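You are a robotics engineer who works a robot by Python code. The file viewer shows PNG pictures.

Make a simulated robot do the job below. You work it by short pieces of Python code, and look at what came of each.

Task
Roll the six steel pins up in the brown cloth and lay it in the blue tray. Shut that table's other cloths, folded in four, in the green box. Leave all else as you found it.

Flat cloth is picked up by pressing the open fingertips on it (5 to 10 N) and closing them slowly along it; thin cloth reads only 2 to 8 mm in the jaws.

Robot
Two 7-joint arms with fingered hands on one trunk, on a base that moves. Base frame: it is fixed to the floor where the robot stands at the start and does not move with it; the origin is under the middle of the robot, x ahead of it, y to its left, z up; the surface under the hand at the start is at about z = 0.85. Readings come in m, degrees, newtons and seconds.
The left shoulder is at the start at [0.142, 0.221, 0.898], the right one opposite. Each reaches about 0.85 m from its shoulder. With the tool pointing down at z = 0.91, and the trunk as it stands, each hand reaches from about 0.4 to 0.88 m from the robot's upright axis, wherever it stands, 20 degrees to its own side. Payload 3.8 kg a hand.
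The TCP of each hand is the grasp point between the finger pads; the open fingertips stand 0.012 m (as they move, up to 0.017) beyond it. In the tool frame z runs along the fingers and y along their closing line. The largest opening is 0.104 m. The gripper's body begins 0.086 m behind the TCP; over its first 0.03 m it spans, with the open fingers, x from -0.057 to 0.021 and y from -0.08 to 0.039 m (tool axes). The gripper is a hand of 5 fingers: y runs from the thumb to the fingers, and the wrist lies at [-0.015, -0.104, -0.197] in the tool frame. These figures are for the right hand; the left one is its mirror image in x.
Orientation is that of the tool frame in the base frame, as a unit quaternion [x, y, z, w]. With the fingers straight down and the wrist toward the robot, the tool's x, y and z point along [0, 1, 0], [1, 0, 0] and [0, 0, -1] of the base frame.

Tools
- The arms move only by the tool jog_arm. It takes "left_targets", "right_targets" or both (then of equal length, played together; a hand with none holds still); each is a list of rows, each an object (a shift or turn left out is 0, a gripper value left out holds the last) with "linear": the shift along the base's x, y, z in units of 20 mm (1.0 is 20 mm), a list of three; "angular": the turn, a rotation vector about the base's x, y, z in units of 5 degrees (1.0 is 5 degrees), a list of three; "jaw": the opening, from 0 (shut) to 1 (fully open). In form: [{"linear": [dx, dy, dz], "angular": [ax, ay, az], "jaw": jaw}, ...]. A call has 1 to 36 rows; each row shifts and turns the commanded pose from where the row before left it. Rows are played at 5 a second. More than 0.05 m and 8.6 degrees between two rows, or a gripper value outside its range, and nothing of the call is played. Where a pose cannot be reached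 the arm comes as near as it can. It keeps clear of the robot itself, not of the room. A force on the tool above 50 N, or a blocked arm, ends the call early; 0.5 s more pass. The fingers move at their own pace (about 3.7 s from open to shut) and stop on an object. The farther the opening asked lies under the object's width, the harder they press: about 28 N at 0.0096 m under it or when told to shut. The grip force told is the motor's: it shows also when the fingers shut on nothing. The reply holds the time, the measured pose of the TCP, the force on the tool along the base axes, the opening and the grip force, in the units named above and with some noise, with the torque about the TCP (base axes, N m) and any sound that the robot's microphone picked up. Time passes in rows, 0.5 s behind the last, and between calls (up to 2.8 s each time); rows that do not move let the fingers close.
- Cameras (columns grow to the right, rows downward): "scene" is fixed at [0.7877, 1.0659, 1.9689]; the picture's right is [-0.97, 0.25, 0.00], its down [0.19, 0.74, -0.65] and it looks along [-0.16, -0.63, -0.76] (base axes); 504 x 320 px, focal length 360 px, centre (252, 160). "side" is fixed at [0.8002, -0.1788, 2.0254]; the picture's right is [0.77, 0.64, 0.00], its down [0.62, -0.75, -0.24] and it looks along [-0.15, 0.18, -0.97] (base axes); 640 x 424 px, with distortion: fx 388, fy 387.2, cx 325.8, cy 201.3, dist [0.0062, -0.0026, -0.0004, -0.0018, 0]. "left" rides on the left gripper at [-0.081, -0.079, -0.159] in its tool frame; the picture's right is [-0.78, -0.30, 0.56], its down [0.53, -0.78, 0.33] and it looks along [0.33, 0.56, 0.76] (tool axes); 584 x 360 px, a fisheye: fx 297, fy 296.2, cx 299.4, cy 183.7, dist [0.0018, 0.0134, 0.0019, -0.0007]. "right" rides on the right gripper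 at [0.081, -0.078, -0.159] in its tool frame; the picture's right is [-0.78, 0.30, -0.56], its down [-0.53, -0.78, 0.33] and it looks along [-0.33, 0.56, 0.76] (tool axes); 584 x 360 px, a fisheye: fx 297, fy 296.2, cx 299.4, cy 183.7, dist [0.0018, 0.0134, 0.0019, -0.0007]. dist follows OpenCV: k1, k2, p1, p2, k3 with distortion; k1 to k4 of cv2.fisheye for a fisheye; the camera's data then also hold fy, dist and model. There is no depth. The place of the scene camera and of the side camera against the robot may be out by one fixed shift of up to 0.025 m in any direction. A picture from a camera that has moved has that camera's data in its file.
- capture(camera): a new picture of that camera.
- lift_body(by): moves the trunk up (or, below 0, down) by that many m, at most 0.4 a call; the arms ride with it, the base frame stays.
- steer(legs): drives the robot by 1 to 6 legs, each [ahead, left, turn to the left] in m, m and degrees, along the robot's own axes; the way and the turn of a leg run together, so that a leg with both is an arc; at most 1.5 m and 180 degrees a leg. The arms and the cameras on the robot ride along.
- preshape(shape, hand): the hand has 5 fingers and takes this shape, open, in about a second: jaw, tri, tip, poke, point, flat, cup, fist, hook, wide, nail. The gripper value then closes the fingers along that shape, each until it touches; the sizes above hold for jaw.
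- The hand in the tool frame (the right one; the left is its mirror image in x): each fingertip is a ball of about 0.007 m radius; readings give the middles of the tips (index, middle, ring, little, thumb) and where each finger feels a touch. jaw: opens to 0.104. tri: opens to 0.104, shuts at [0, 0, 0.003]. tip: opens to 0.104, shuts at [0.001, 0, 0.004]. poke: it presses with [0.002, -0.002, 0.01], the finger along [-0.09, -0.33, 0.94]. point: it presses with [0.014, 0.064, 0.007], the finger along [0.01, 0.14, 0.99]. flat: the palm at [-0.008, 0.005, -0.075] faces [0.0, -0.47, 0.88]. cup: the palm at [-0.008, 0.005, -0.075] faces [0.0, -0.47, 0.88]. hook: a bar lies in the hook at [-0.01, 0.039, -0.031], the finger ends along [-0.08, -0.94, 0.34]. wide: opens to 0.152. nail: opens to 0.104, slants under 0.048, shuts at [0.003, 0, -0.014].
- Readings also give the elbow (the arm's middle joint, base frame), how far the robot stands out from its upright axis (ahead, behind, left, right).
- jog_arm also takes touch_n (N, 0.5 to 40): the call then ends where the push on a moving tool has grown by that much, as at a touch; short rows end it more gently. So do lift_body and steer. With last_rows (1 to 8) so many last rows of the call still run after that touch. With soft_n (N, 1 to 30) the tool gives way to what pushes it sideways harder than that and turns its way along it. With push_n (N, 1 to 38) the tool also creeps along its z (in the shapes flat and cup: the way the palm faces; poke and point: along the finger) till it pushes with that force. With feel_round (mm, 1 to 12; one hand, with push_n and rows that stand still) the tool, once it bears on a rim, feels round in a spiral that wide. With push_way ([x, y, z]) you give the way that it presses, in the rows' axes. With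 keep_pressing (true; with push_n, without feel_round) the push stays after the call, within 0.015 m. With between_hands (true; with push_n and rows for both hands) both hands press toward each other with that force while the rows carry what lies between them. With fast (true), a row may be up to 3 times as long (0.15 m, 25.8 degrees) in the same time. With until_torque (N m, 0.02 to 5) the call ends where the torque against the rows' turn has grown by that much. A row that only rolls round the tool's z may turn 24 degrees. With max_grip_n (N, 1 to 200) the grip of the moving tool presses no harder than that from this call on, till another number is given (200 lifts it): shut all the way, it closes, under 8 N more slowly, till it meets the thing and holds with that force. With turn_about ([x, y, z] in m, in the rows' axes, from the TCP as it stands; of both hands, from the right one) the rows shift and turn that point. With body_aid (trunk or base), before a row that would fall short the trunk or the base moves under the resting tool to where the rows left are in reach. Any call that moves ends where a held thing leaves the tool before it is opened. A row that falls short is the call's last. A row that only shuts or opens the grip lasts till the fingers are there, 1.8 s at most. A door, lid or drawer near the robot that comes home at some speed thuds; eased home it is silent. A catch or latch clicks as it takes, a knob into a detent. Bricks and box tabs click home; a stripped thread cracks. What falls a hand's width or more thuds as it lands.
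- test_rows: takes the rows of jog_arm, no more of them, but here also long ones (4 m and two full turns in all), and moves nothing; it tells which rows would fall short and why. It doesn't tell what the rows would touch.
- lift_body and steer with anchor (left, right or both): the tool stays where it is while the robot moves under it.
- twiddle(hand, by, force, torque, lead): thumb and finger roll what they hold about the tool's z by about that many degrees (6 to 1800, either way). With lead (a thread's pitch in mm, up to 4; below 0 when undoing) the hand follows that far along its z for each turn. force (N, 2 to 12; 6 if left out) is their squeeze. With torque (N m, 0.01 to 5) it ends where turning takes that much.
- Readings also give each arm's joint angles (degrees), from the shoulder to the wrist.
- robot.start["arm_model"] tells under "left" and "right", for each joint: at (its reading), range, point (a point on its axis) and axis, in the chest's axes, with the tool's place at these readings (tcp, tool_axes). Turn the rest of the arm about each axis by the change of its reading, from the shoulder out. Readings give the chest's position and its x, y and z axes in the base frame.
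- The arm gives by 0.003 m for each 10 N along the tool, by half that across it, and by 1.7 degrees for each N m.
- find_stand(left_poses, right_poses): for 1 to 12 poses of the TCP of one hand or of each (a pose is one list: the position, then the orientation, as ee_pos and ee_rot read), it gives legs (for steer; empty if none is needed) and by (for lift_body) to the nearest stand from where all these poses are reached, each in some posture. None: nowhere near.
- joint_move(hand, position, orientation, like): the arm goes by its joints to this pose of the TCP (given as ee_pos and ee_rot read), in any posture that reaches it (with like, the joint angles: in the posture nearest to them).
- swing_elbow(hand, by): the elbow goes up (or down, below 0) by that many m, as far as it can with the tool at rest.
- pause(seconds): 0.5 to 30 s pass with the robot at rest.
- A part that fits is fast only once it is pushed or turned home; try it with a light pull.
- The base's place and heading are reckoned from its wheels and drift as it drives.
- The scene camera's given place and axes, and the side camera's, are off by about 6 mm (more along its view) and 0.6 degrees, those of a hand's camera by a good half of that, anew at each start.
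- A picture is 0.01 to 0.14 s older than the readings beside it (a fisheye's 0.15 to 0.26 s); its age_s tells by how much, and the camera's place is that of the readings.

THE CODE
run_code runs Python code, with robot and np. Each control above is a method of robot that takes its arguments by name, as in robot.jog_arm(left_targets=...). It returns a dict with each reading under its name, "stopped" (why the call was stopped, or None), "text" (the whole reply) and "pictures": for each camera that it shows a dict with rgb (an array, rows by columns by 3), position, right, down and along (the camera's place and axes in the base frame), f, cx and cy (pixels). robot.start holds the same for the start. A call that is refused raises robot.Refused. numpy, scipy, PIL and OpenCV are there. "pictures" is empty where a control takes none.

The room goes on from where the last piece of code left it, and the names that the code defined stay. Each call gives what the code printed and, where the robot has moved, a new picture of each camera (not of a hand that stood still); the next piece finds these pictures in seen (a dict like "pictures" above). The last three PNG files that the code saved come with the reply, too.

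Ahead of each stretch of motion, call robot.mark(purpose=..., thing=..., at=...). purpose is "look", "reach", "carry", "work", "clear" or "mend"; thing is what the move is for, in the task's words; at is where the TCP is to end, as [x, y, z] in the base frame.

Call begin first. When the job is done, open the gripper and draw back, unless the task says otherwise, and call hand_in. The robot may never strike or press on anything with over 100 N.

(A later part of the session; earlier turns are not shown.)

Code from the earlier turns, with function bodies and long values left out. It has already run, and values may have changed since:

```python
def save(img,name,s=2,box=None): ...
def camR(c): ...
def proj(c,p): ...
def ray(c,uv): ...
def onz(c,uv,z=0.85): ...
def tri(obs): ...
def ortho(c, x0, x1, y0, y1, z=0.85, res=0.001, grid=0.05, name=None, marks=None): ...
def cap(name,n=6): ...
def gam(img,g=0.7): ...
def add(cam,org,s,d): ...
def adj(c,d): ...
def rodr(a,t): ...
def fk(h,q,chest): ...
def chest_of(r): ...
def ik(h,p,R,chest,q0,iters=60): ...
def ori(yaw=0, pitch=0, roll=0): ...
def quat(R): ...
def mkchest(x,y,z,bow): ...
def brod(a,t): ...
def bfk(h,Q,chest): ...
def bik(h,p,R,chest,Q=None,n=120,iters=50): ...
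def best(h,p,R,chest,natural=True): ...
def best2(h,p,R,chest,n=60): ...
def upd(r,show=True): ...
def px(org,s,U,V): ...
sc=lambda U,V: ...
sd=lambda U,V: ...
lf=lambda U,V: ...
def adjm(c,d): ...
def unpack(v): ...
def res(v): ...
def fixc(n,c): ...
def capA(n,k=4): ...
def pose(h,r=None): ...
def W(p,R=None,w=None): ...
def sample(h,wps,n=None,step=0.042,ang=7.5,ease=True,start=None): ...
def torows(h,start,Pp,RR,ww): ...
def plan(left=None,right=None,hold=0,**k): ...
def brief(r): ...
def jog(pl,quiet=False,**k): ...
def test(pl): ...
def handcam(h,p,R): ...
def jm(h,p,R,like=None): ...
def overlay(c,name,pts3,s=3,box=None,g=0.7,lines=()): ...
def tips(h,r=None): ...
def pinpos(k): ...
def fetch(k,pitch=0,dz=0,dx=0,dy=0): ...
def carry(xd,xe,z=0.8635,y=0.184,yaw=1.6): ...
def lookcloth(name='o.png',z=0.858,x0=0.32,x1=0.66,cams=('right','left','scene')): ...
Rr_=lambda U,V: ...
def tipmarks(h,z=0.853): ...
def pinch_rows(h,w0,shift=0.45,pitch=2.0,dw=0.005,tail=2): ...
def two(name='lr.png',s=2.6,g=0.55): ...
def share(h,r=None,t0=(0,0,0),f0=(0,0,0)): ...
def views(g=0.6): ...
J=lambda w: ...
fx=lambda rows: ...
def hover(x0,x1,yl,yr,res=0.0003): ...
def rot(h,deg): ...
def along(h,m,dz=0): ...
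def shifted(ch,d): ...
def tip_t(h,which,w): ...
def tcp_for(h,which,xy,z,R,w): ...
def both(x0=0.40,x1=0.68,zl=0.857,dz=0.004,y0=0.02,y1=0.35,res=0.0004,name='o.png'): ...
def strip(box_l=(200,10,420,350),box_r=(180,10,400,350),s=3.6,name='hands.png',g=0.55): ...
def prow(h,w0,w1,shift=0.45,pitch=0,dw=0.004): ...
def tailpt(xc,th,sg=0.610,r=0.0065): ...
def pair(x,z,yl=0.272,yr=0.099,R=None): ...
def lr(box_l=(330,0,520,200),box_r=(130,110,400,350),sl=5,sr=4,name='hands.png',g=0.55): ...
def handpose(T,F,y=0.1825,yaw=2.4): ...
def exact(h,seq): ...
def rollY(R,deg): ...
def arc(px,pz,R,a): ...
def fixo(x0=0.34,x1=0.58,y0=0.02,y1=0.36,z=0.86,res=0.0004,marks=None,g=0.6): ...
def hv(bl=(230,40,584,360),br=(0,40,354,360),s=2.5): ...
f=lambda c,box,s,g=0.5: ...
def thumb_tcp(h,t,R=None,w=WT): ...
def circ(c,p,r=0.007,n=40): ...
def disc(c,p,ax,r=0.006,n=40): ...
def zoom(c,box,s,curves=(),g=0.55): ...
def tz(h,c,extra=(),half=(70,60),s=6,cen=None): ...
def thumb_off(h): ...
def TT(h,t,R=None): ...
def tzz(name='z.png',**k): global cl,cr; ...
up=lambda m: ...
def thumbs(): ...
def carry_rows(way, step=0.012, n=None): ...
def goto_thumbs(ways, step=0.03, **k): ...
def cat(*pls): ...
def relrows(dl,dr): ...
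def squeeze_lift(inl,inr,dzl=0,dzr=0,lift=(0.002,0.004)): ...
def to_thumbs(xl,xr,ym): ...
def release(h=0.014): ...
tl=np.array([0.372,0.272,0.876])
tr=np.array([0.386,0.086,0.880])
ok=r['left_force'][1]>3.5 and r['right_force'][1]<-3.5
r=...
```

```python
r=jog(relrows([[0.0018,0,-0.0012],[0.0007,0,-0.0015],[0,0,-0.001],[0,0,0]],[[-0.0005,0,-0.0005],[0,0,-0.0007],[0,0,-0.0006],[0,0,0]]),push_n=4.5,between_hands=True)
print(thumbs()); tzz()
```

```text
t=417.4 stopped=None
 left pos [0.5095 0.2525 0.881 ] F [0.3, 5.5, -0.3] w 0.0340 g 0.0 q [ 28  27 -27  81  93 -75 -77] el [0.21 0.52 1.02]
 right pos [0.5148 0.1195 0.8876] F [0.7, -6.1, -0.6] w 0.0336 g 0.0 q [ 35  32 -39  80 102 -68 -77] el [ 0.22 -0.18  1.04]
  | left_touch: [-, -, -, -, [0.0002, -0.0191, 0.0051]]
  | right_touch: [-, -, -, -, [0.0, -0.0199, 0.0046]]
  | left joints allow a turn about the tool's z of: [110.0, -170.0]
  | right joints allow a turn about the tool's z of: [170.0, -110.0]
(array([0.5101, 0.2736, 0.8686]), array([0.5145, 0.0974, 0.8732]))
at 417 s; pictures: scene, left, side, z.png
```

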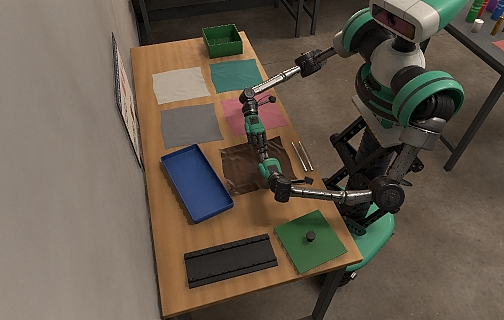

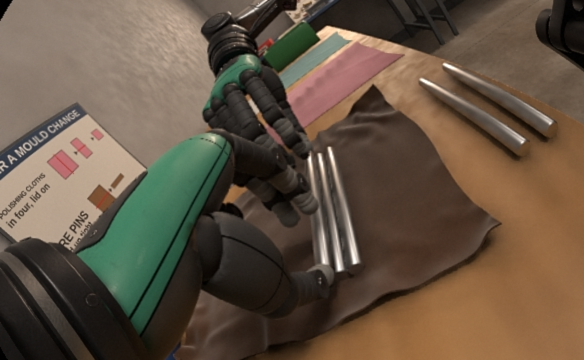

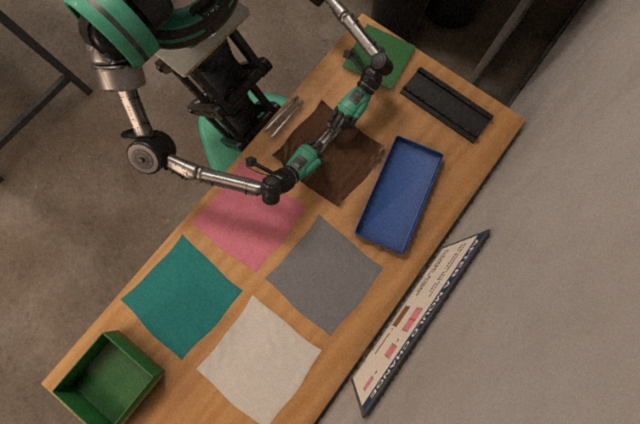

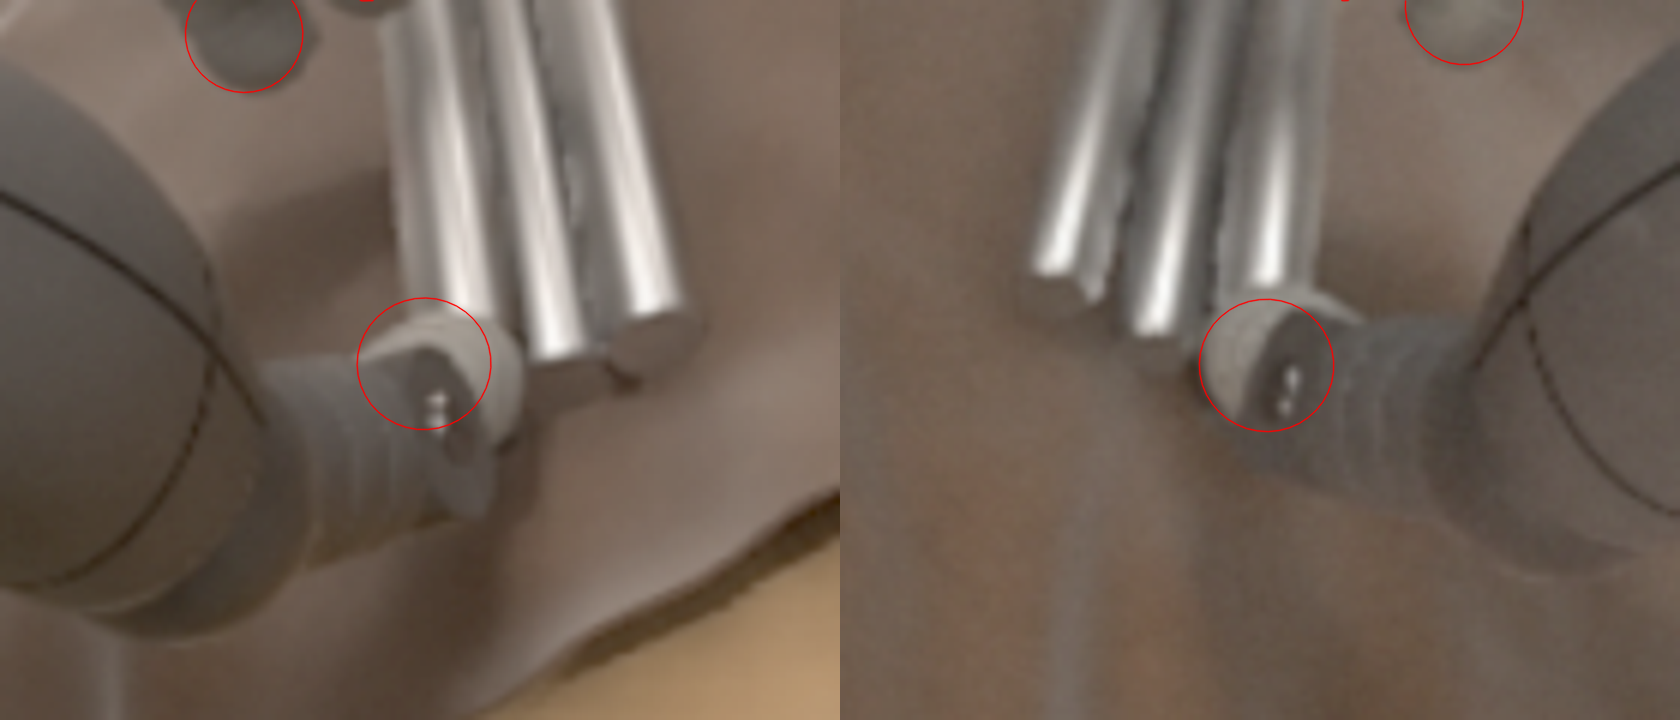

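```python
robot.mark(purpose='clear',thing='steel pin',at=[0.5095,0.263,0.895])
rel=relrows([[0,0.0005,-0.0007],[0,0.0015,-0.0003],[0,0.003,0],[0,0.005,0.0005],[0,0.002,0.004],[0,0,0.008]],[[0,-0.0005,-0.0008],[0,-0.0015,-0.0004],[0,-0.003,0],[0,-0.005,0.0005],[0,-0.002,0.004],[0,0,0.008]])
r=jog(rel,quiet=True)
robot.mark(purpose='reach',thing='steel pin',at=[0.360,0.25,0.89])
tl=np.array([0.360,0.2705,0.874]); tr=np.array([0.372,0.086,0.878])
r=jog(goto_thumbs([(tl+[0.07,0.008,0.010],tr+[0.07,0,0.010]),(tl,tr)],step=0.035))
print(thumbs())
both(0.31,0.54,zl=0.855,dz=0.004,y0=0.04,y1=0.32,res=0.0003); hv((170,100,480,360),(104,100,414,360),3)
```

```text
t=420.9 stopped=None
 left pos [0.3593 0.2493 0.8877] F [0.2, -0.1, 0.1] w 0.0343 g 0.1 q [  0  40 -20 116  92 -66 -70] el [0.08 0.58 1.02]
 right pos [0.3712 0.1075 0.8916] F [0.2, 0.1, 0.0] w 0.0347 g 0.0 q [ 11  51 -33 114 103 -56 -71] el [ 0.12 -0.26  1.06]
  | left joints allow a turn about the tool's z of: [150.0, -110.0]
  | right joints allow a turn about the tool's z of: [160.0, -150.0]
(array([0.3591, 0.2706, 0.8752]), array([0.3711, 0.0854, 0.8771]))
at 421 s; pictures: scene, right, left, side, o.png, hands.png
```

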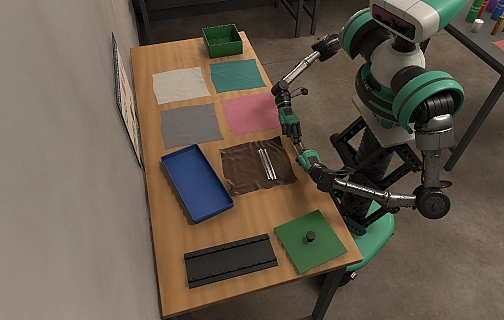

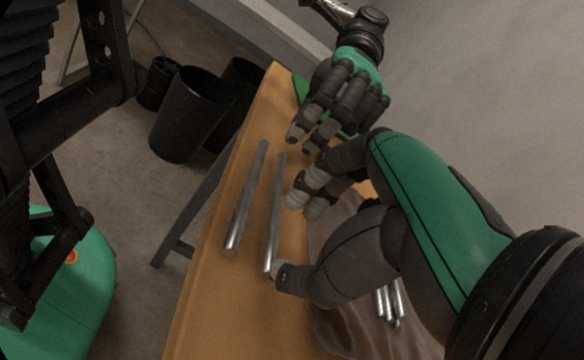

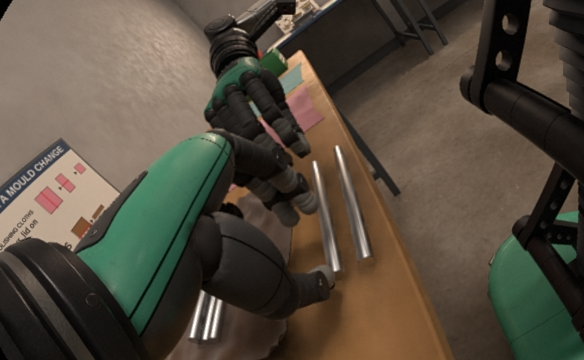

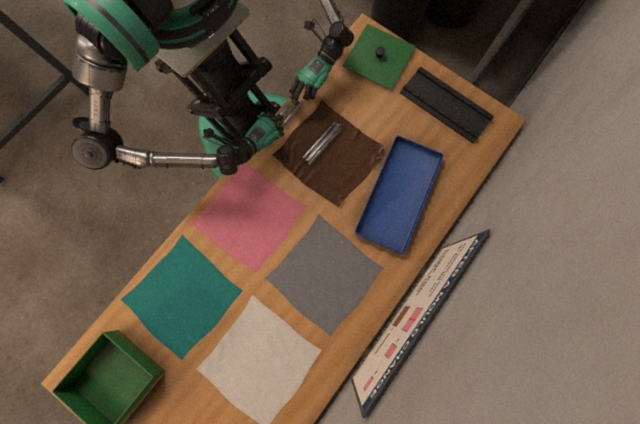

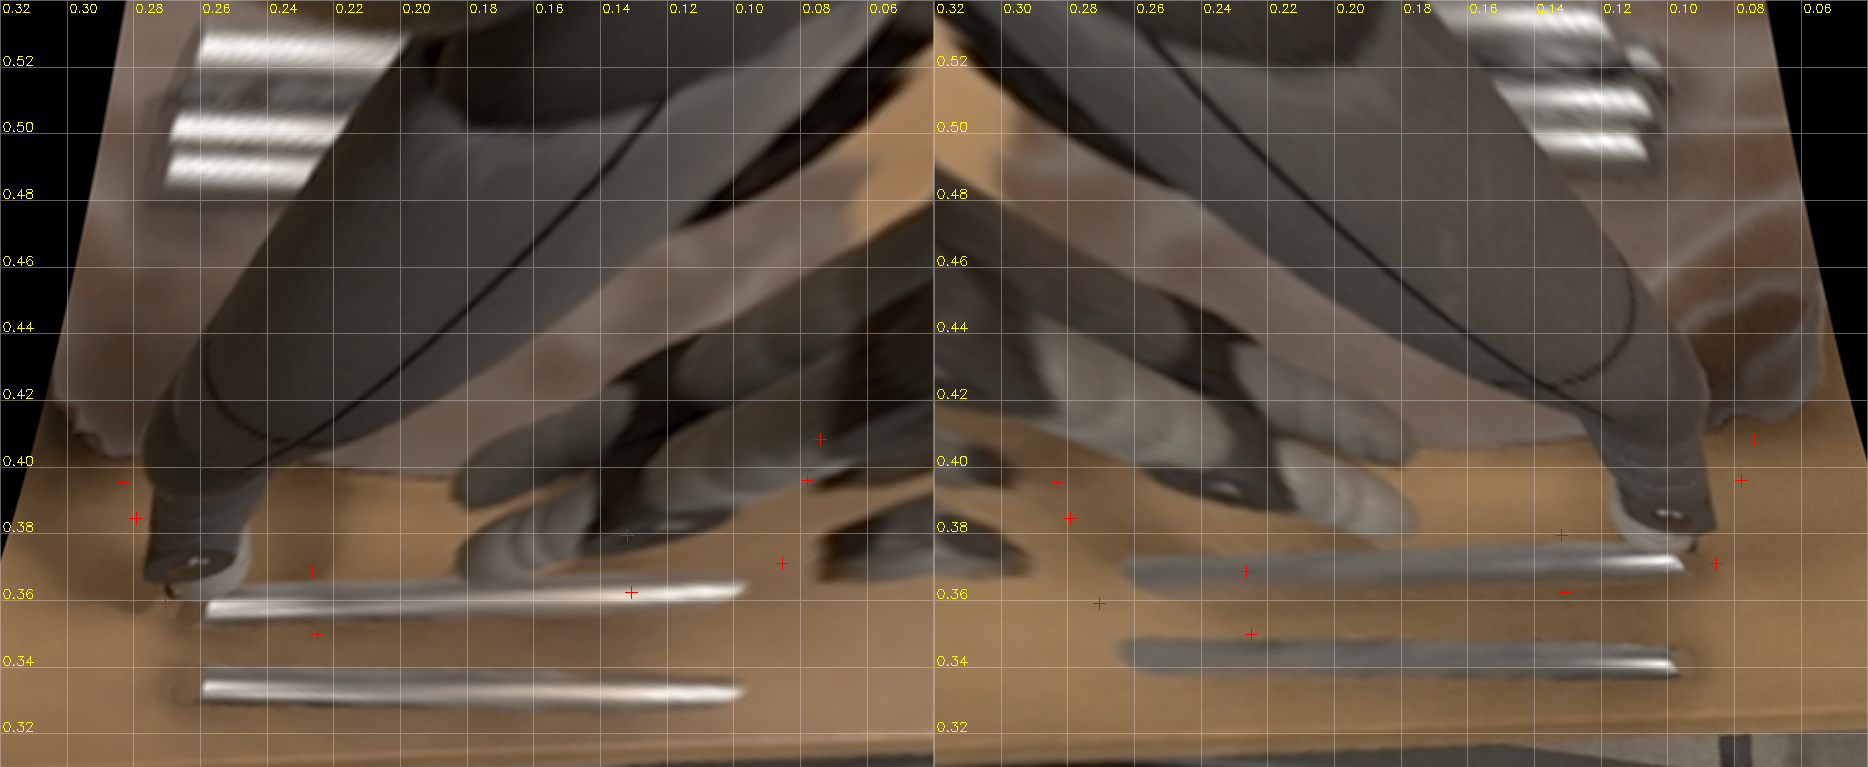

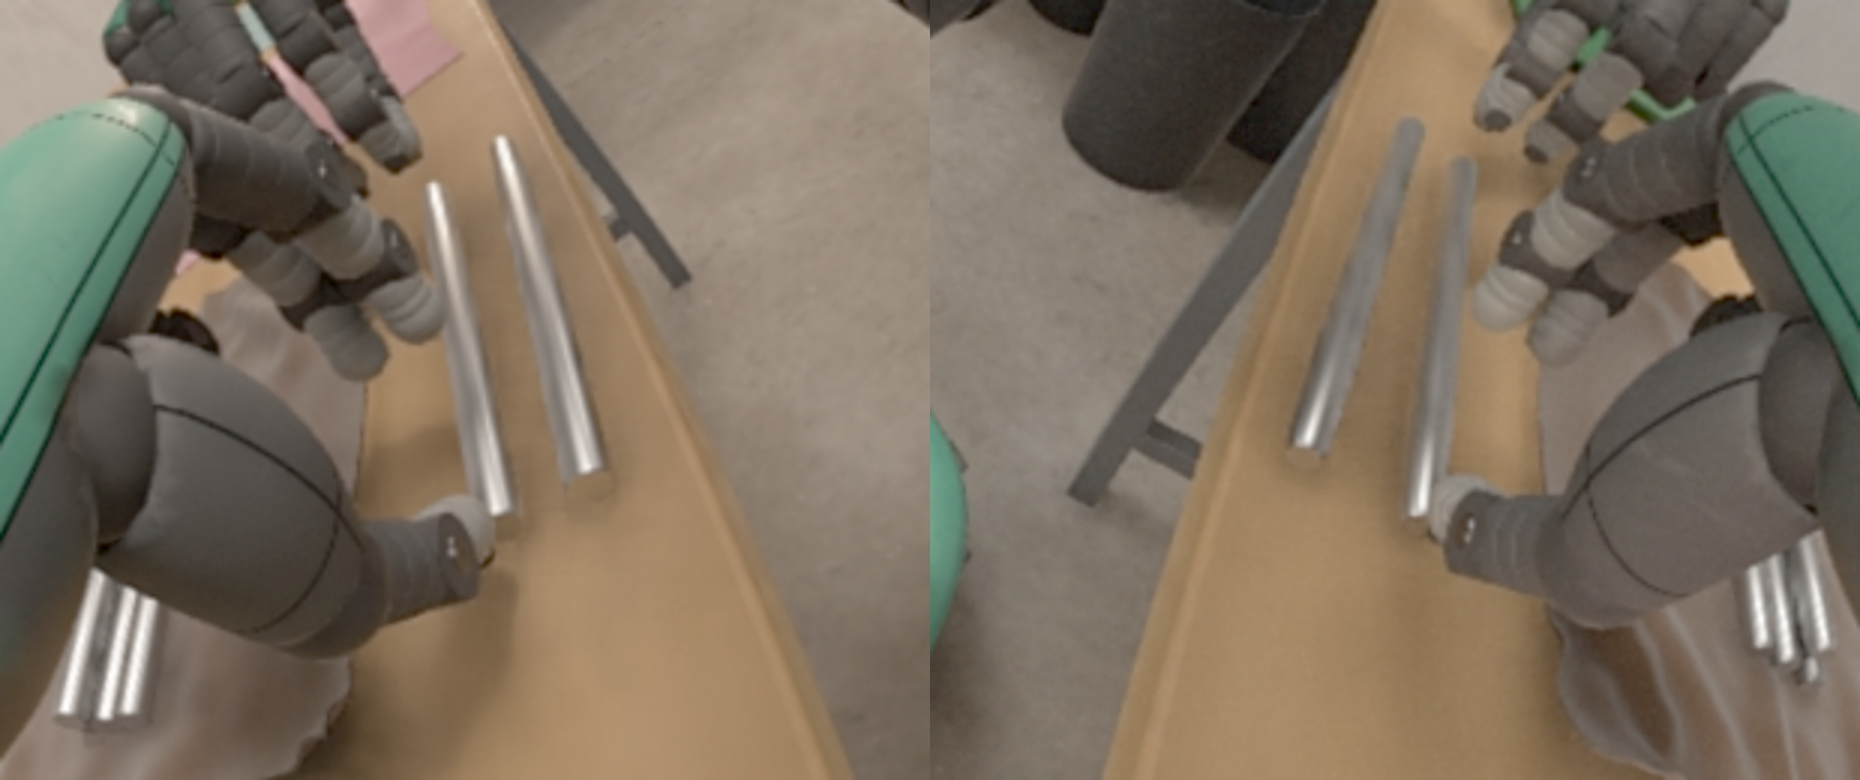

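```python
r=jog(goto_thumbs([([0.3600,0.2700,0.8566],[0.3725,0.0862,0.8626])],step=0.008),touch_n=2.5,quiet=True)
print(r['stopped'],thumbs(),r['left_force'],r['right_force'])
if r['stopped'] is None:
    robot.mark(purpose='carry',thing='steel pin (onto the pile on the brown cloth)',at=[0.496,0.251,0.882])
    r=squeeze_lift(0.005,0.004,0,0); print(thumbs())
    ok=r['left_force'][1]>3.5 and r['right_force'][1]<-3.5
    if ok:
        dx,dy,da=to_thumbs(0.495,0.5005,0.1858); print(dx,dy,da)
        r=jog(carry_rows([([dx*0.25,dy*0.3,0.012],da*0.3),([dx*0.8,dy*0.9,0.015],da*0.9),([dx,dy,0.0095],da)],step=0.018),push_n=5.5,between_hands=True)
print(thumbs())
tzz(); both(0.42,0.58,zl=0.866,dz=0.004,y0=0.04,y1=0.32,res=0.0003);
```

```text
None (array([0.3603, 0.2694, 0.8579]), array([0.3717, 0.0856, 0.8609])) [0.1, 0.4, 1.4] [0.7, 0.1, 0.2]
t=424.6 stopped=None
 left pos [0.3615 0.2398 0.875 ] F [0.4, 5.5, -0.6] w 0.0351 g 0.0 q [  0  38 -22 114  90 -65 -70] el [0.09 0.57 1.01]
 right pos [0.3712 0.1148 0.8805] F [0.7, -5.5, -0.5] w 0.0340 g 0.1 q [ 11  50 -34 112 102 -55 -72] el [ 0.12 -0.25  1.05]
  | left_touch: [-, -, -, -, [0.0004, -0.023, 0.0064]]
  | right_touch: [-, -, -, -, [-0.0009, -0.0225, 0.0057]]
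  | left joints allow a turn about the tool's z of: [160.0, -100.0]
  | right joints allow a turn about the tool's z of: [140.0, -150.0]
(array([0.3627, 0.2648, 0.8598]), array([0.3727, 0.0915, 0.8648]))
0.1300595459637175 0.007611314902479016 -1.4752700633099425
t=427.1 stopped=None
 left pos [0.4932 0.2512 0.8851] F [0.1, 6.5, -0.4] w 0.0342 g 0.0 q [ 25  28 -26  86  93 -74 -74] el [0.19 0.53 1.01]
 right pos [0.4994 0.1191 0.8894] F [0.6, -6.8, -0.8] w 0.0331 g 0.0 q [ 32  34 -37  84 102 -68 -76] el [ 0.21 -0.19  1.04]
  | left_touch: [-, -, -, -, [-0.0001, -0.0202, 0.0046]]
  | right_touch: [-, -, -, -, [0.0, -0.02, 0.0057]]
  | left joints allow a turn about the tool's z of: [120.0, -170.0]
  | right joints allow a turn about the tool's z of: [160.0, -120.0]
(array([0.4928, 0.2727, 0.8713]), array([0.499 , 0.0976, 0.8756]))
at 427 s; pictures: scene, right, left, side, z.png, o.png
```

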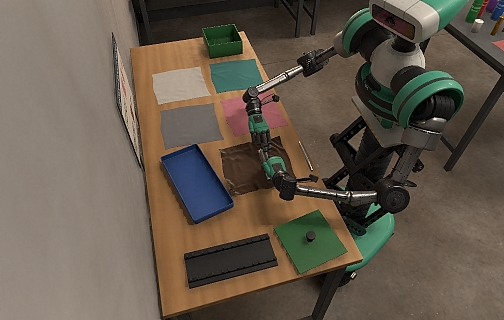

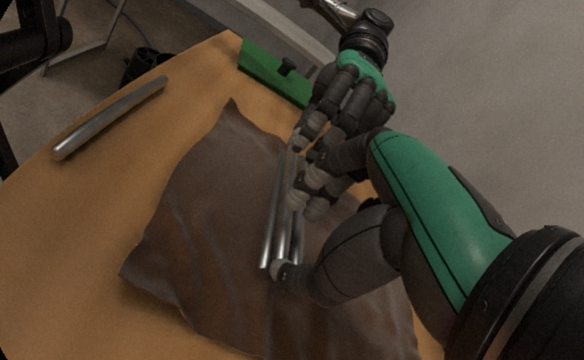

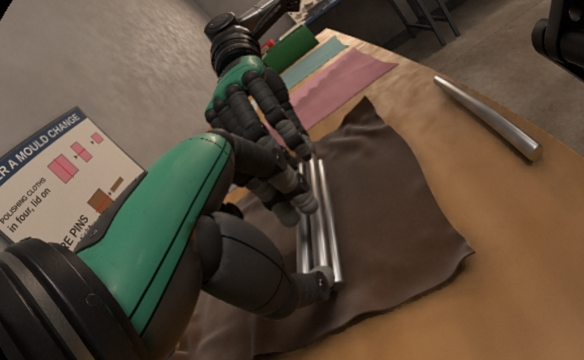

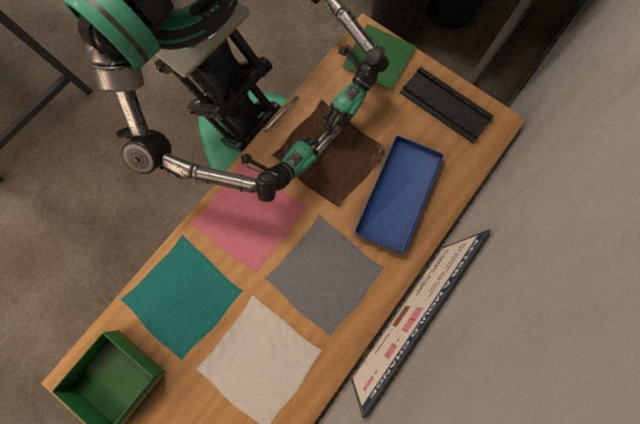

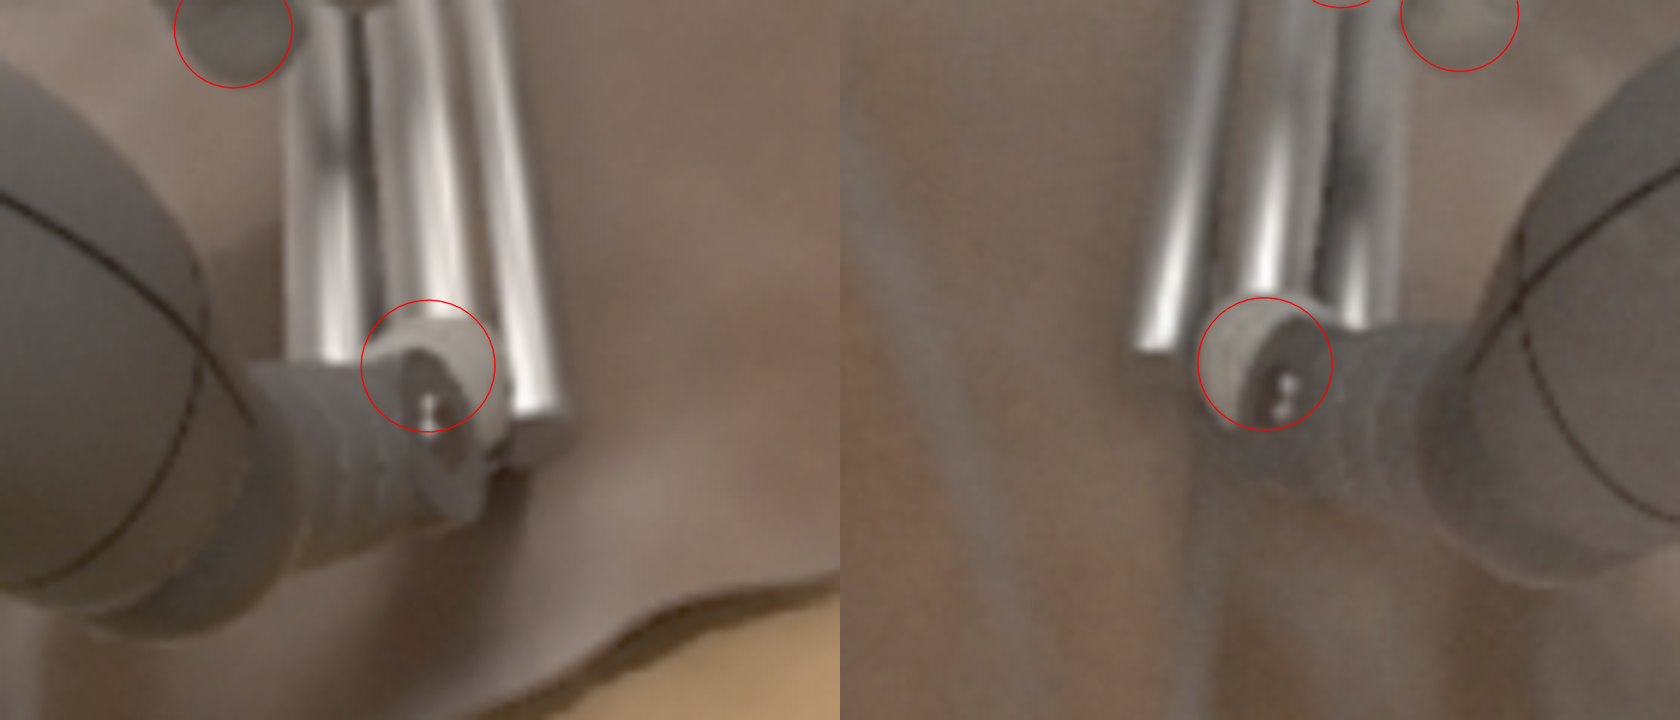

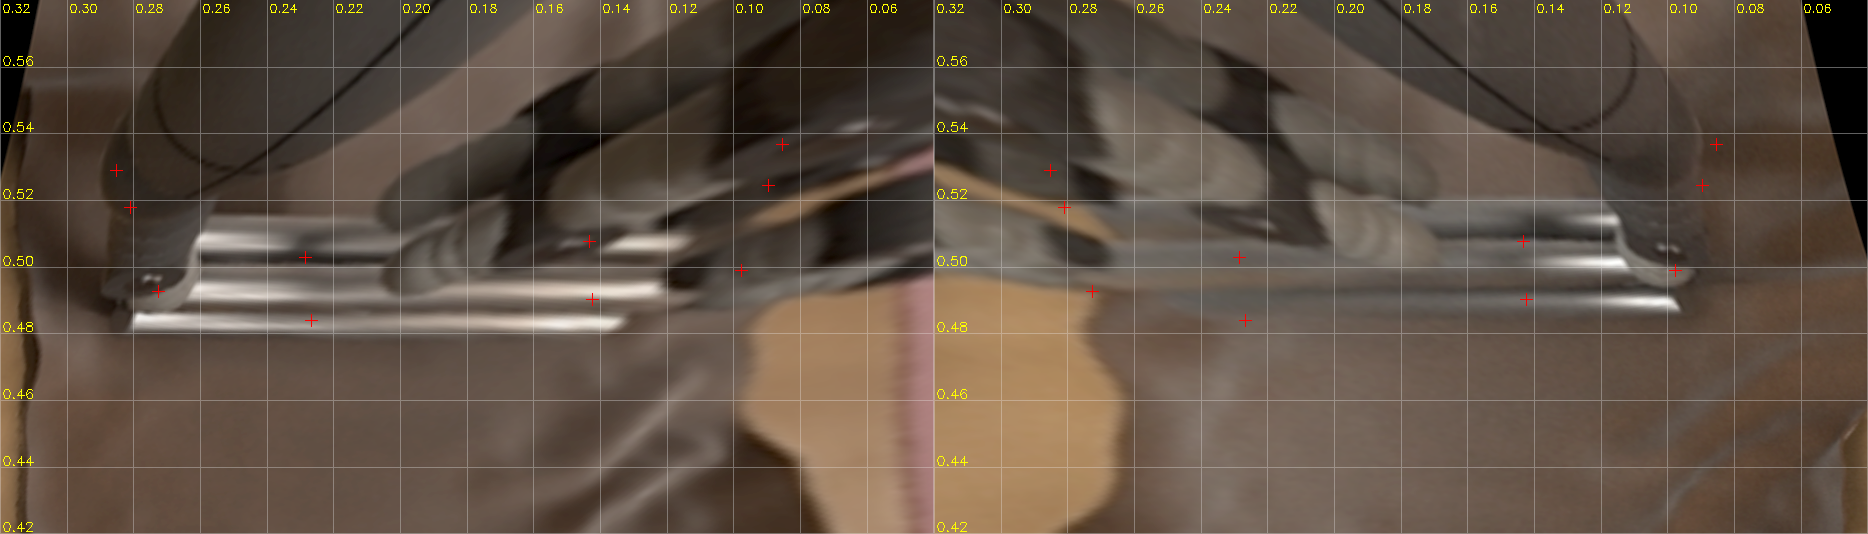

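```python
r=jog(relrows([[0.0022,0,-0.0008],[0.0008,0,-0.0013],[0,0,-0.001],[0,0,0]],[[0.0014,0,-0.0006],[0.0005,0,-0.0012],[0,0,-0.0008],[0,0,0]]),push_n=4.5,between_hands=True)
print(thumbs())
robot.mark(purpose='clear',thing='steel pin',at=[0.496,0.263,0.895])
r=jog(rel,quiet=True)
robot.mark(purpose='reach',thing='steel pin',at=[0.335,0.25,0.89])
tl=np.array([0.3350,0.2715,0.874]); tr=np.array([0.342,0.088,0.878])
r=jog(goto_thumbs([(tl+[0.08,0.008,0.010],tr+[0.08,0,0.010]),(tl,tr)],step=0.035))
print(thumbs())
both(0.31,0.56,zl=0.855,dz=0.004,y0=0.04,y1=0.32,res=0.0003); hv((150,100,460,360),(124,100,434,360),3);
```

```text
t=428.4 stopped=None
 left pos [0.4968 0.2517 0.8817] F [0.0, 4.5, -0.4] w 0.0340 g 0.0 q [ 25  28 -26  85  93 -74 -75] el [0.19 0.53 1.01]
 right pos [0.5007 0.1185 0.888 ] F [0.3, -4.4, -0.2] w 0.0354 g 0.1 q [ 32  33 -37  84 102 -68 -76] el [ 0.21 -0.19  1.04]
  | left_touch: [-, -, -, -, [0.0001, -0.0192, 0.0054]]
  | right_touch: [-, -, -, -, [-0.0003, -0.019, 0.0046]]
  | left joints allow a turn about the tool's z of: [120.0, -170.0]
  | right joints allow a turn about the tool's z of: [170.0, -120.0]
(array([0.4963, 0.272 , 0.8692]), array([0.5011, 0.0978, 0.8761]))
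t=432.0 stopped=None
 left pos [0.335  0.2491 0.887 ] F [0.2, -0.2, 0.2] w 0.0354 g 0.2 q [ -6  41 -18 120  91 -64 -70] el [0.06 0.59 1.02]
 right pos [0.3408 0.1092 0.8913] F [0.5, 0.1, 0.0] w 0.0354 g 0.1 q [  4  54 -31 120 102 -53 -70] el [ 0.1  -0.27  1.06]
  | left joints allow a turn about the tool's z of: [160.0, -110.0]
  | right joints allow a turn about the tool's z of: [140.0, -160.0]
(array([0.3341, 0.2709, 0.8741]), array([0.3408, 0.0879, 0.8784]))
at 432 s; pictures: scene, right, left, side, o.png, hands.png
```

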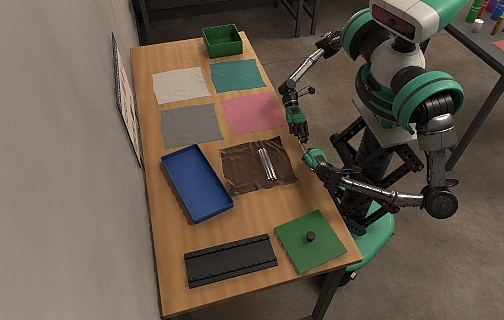

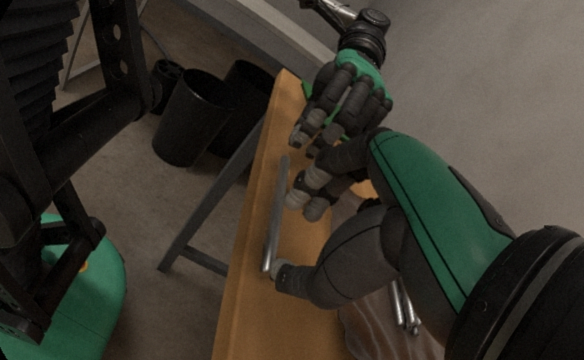

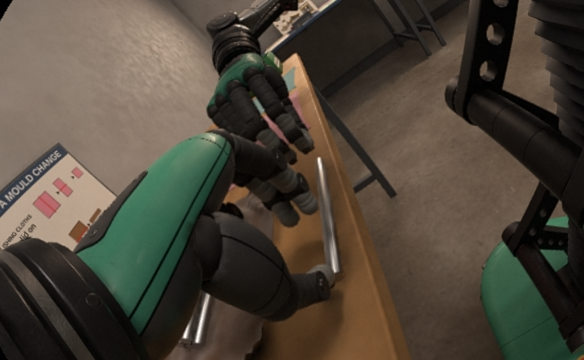

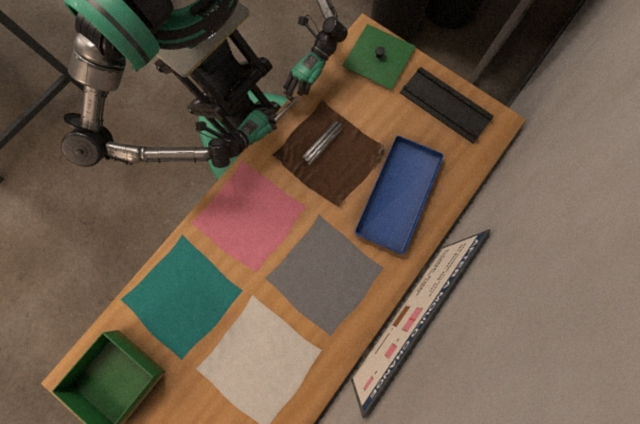

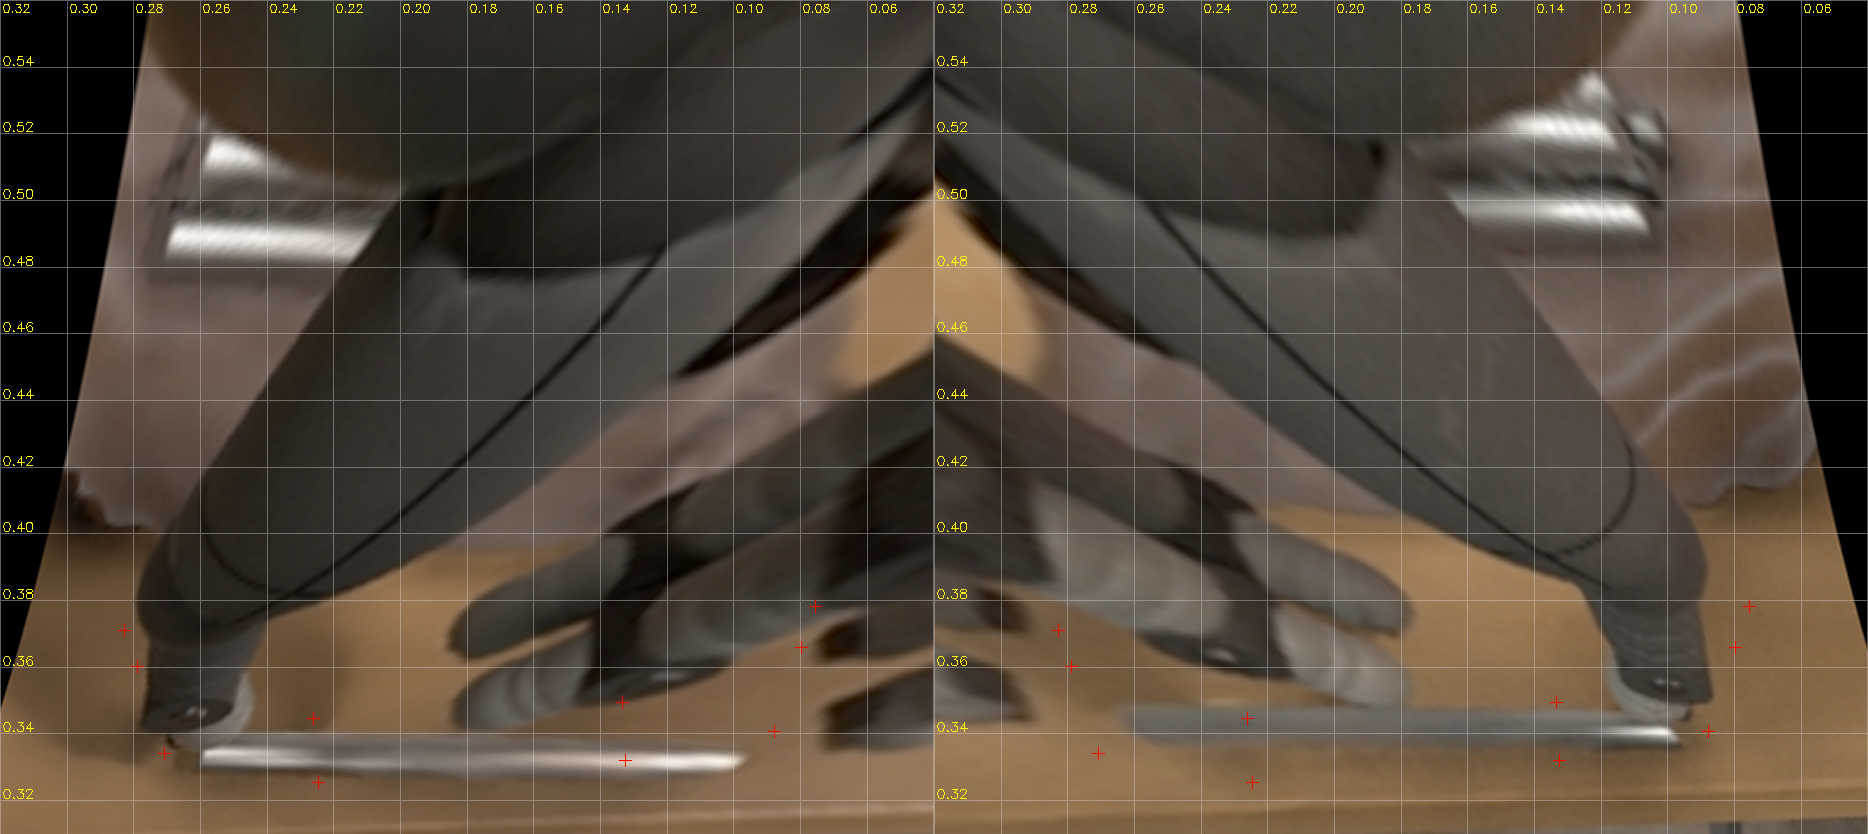

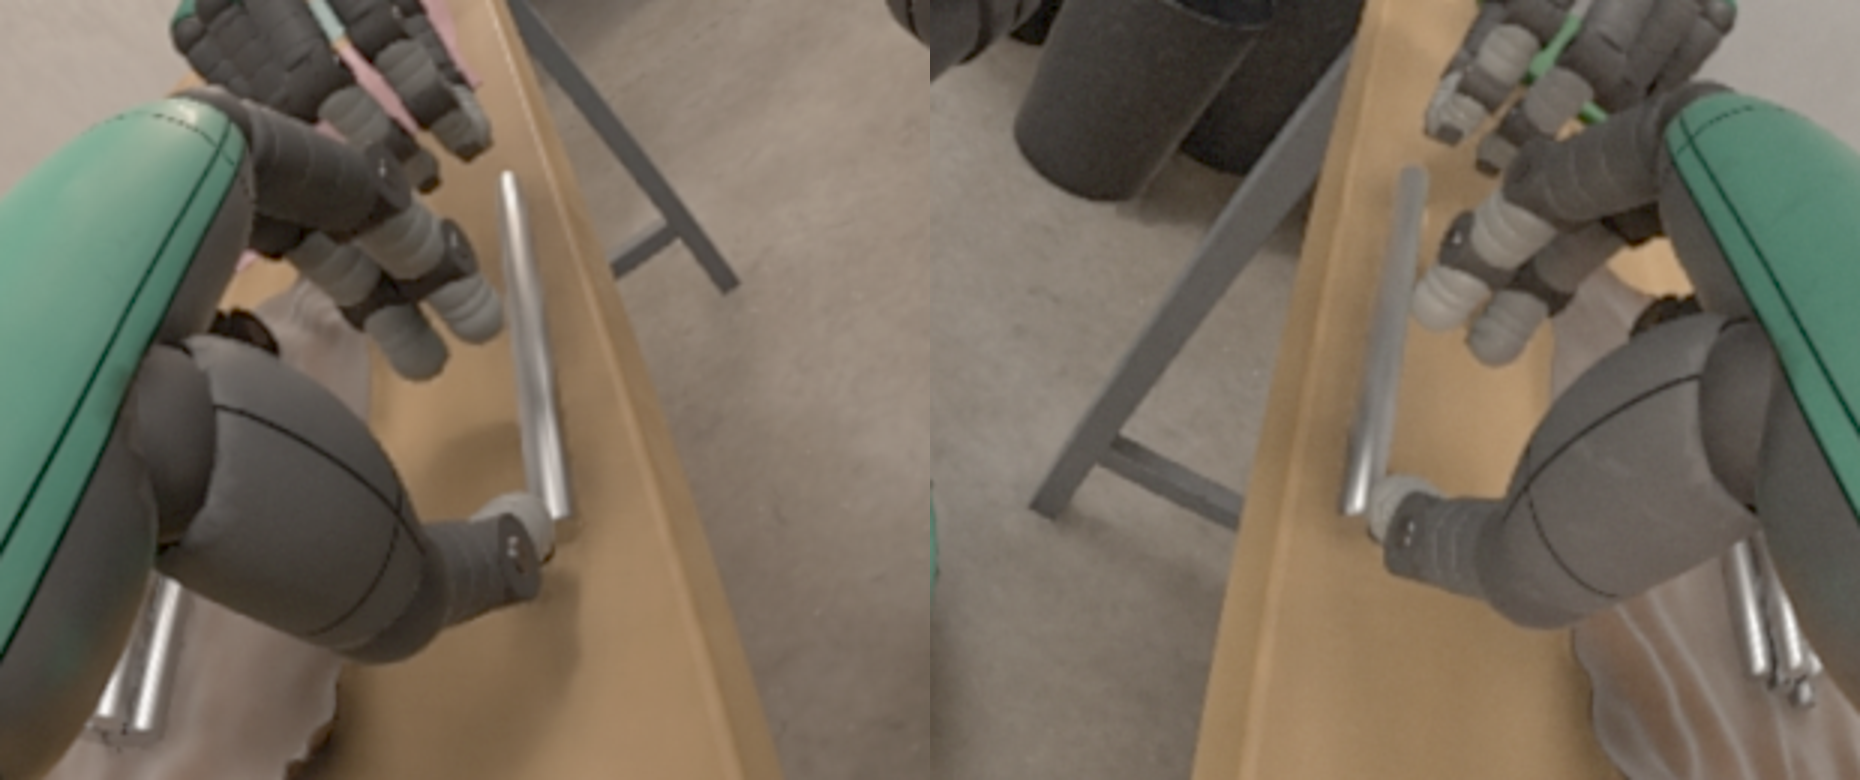

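```python
r=jog(goto_thumbs([([0.3345,0.2720,0.8568],[0.3420,0.0870,0.8626])],step=0.008),touch_n=2.5,quiet=True)
print(r['stopped'],thumbs(),r['left_force'],r['right_force'])
if r['stopped'] is None:
    robot.mark(purpose='carry',thing='steel pin (onto the pile on the brown cloth)',at=[0.502,0.251,0.893])
    r=squeeze_lift(0.005,0.005,0,0); print(thumbs())
    ok=r['left_force'][1]>3.5 and r['right_force'][1]<-3.5
    if ok:
        dx,dy,da=to_thumbs(0.5025,0.5085,0.1855); print(dx,dy,da)
        r=jog(carry_rows([([dx*0.25,dy*0.3,0.016],da*0.3),([dx*0.8,dy*0.9,0.026],da*0.9),([dx,dy,0.0205],da)],step=0.02),push_n=5.5,between_hands=True)
print(thumbs())
tzz(); both(0.42,0.58,zl=0.866,dz=0.004,y0=0.04,y1=0.32,res=0.0003);
```

```text
None (array([0.3332, 0.2722, 0.8575]), array([0.3409, 0.0872, 0.8624])) [0.2, 0.3, 0.6] [0.6, 0.1, 0.5]
t=435.7 stopped=None
 left pos [0.335  0.2421 0.8764] F [0.1, 5.9, -0.7] w 0.0367 g 0.0 q [ -6  40 -19 119  90 -63 -70] el [0.06 0.58 1.02]
 right pos [0.3405 0.1168 0.8812] F [0.5, -5.5, -0.6] w 0.0345 g 0.0 q [  4  52 -32 118 100 -52 -71] el [ 0.1  -0.26  1.06]
  | left_touch: [-, -, -, -, [0.0014, -0.0231, 0.0059]]
  | right_touch: [-, -, -, -, [-0.0013, -0.0224, 0.0067]]
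  | left joints allow a turn about the tool's z of: [230.0, -100.0]
  | right joints allow a turn about the tool's z of: [130.0, -160.0]
(array([0.3345, 0.2665, 0.8622]), array([0.3411, 0.0937, 0.8671]))
0.16770503130197284 0.005427796370398974 -0.1890126800714962
t=438.4 stopped=None
 left pos [0.5031 0.2513 0.8969] F [0.2, 6.2, -0.5] w 0.0340 g 0.1 q [ 27  28 -25  85  93 -76 -74] el [0.2  0.53 1.02]
 right pos [0.5085 0.1185 0.9016] F [0.6, -6.6, -0.6] w 0.0323 g 0.1 q [ 33  33 -36  84 101 -69 -74] el [ 0.22 -0.18  1.04]
  | left_touch: [-, -, -, -, [0.0006, -0.0193, 0.0063]]
  | right_touch: [-, -, -, -, [0.0003, -0.0201, 0.0062]]
  | left joints allow a turn about the tool's z of: [120.0, -160.0]
  | right joints allow a turn about the tool's z of: [160.0, -120.0]
(array([0.5036, 0.2722, 0.8839]), array([0.5081, 0.097 , 0.8886]))
at 438 s; pictures: scene, right, left, side, z.png, o.png
```

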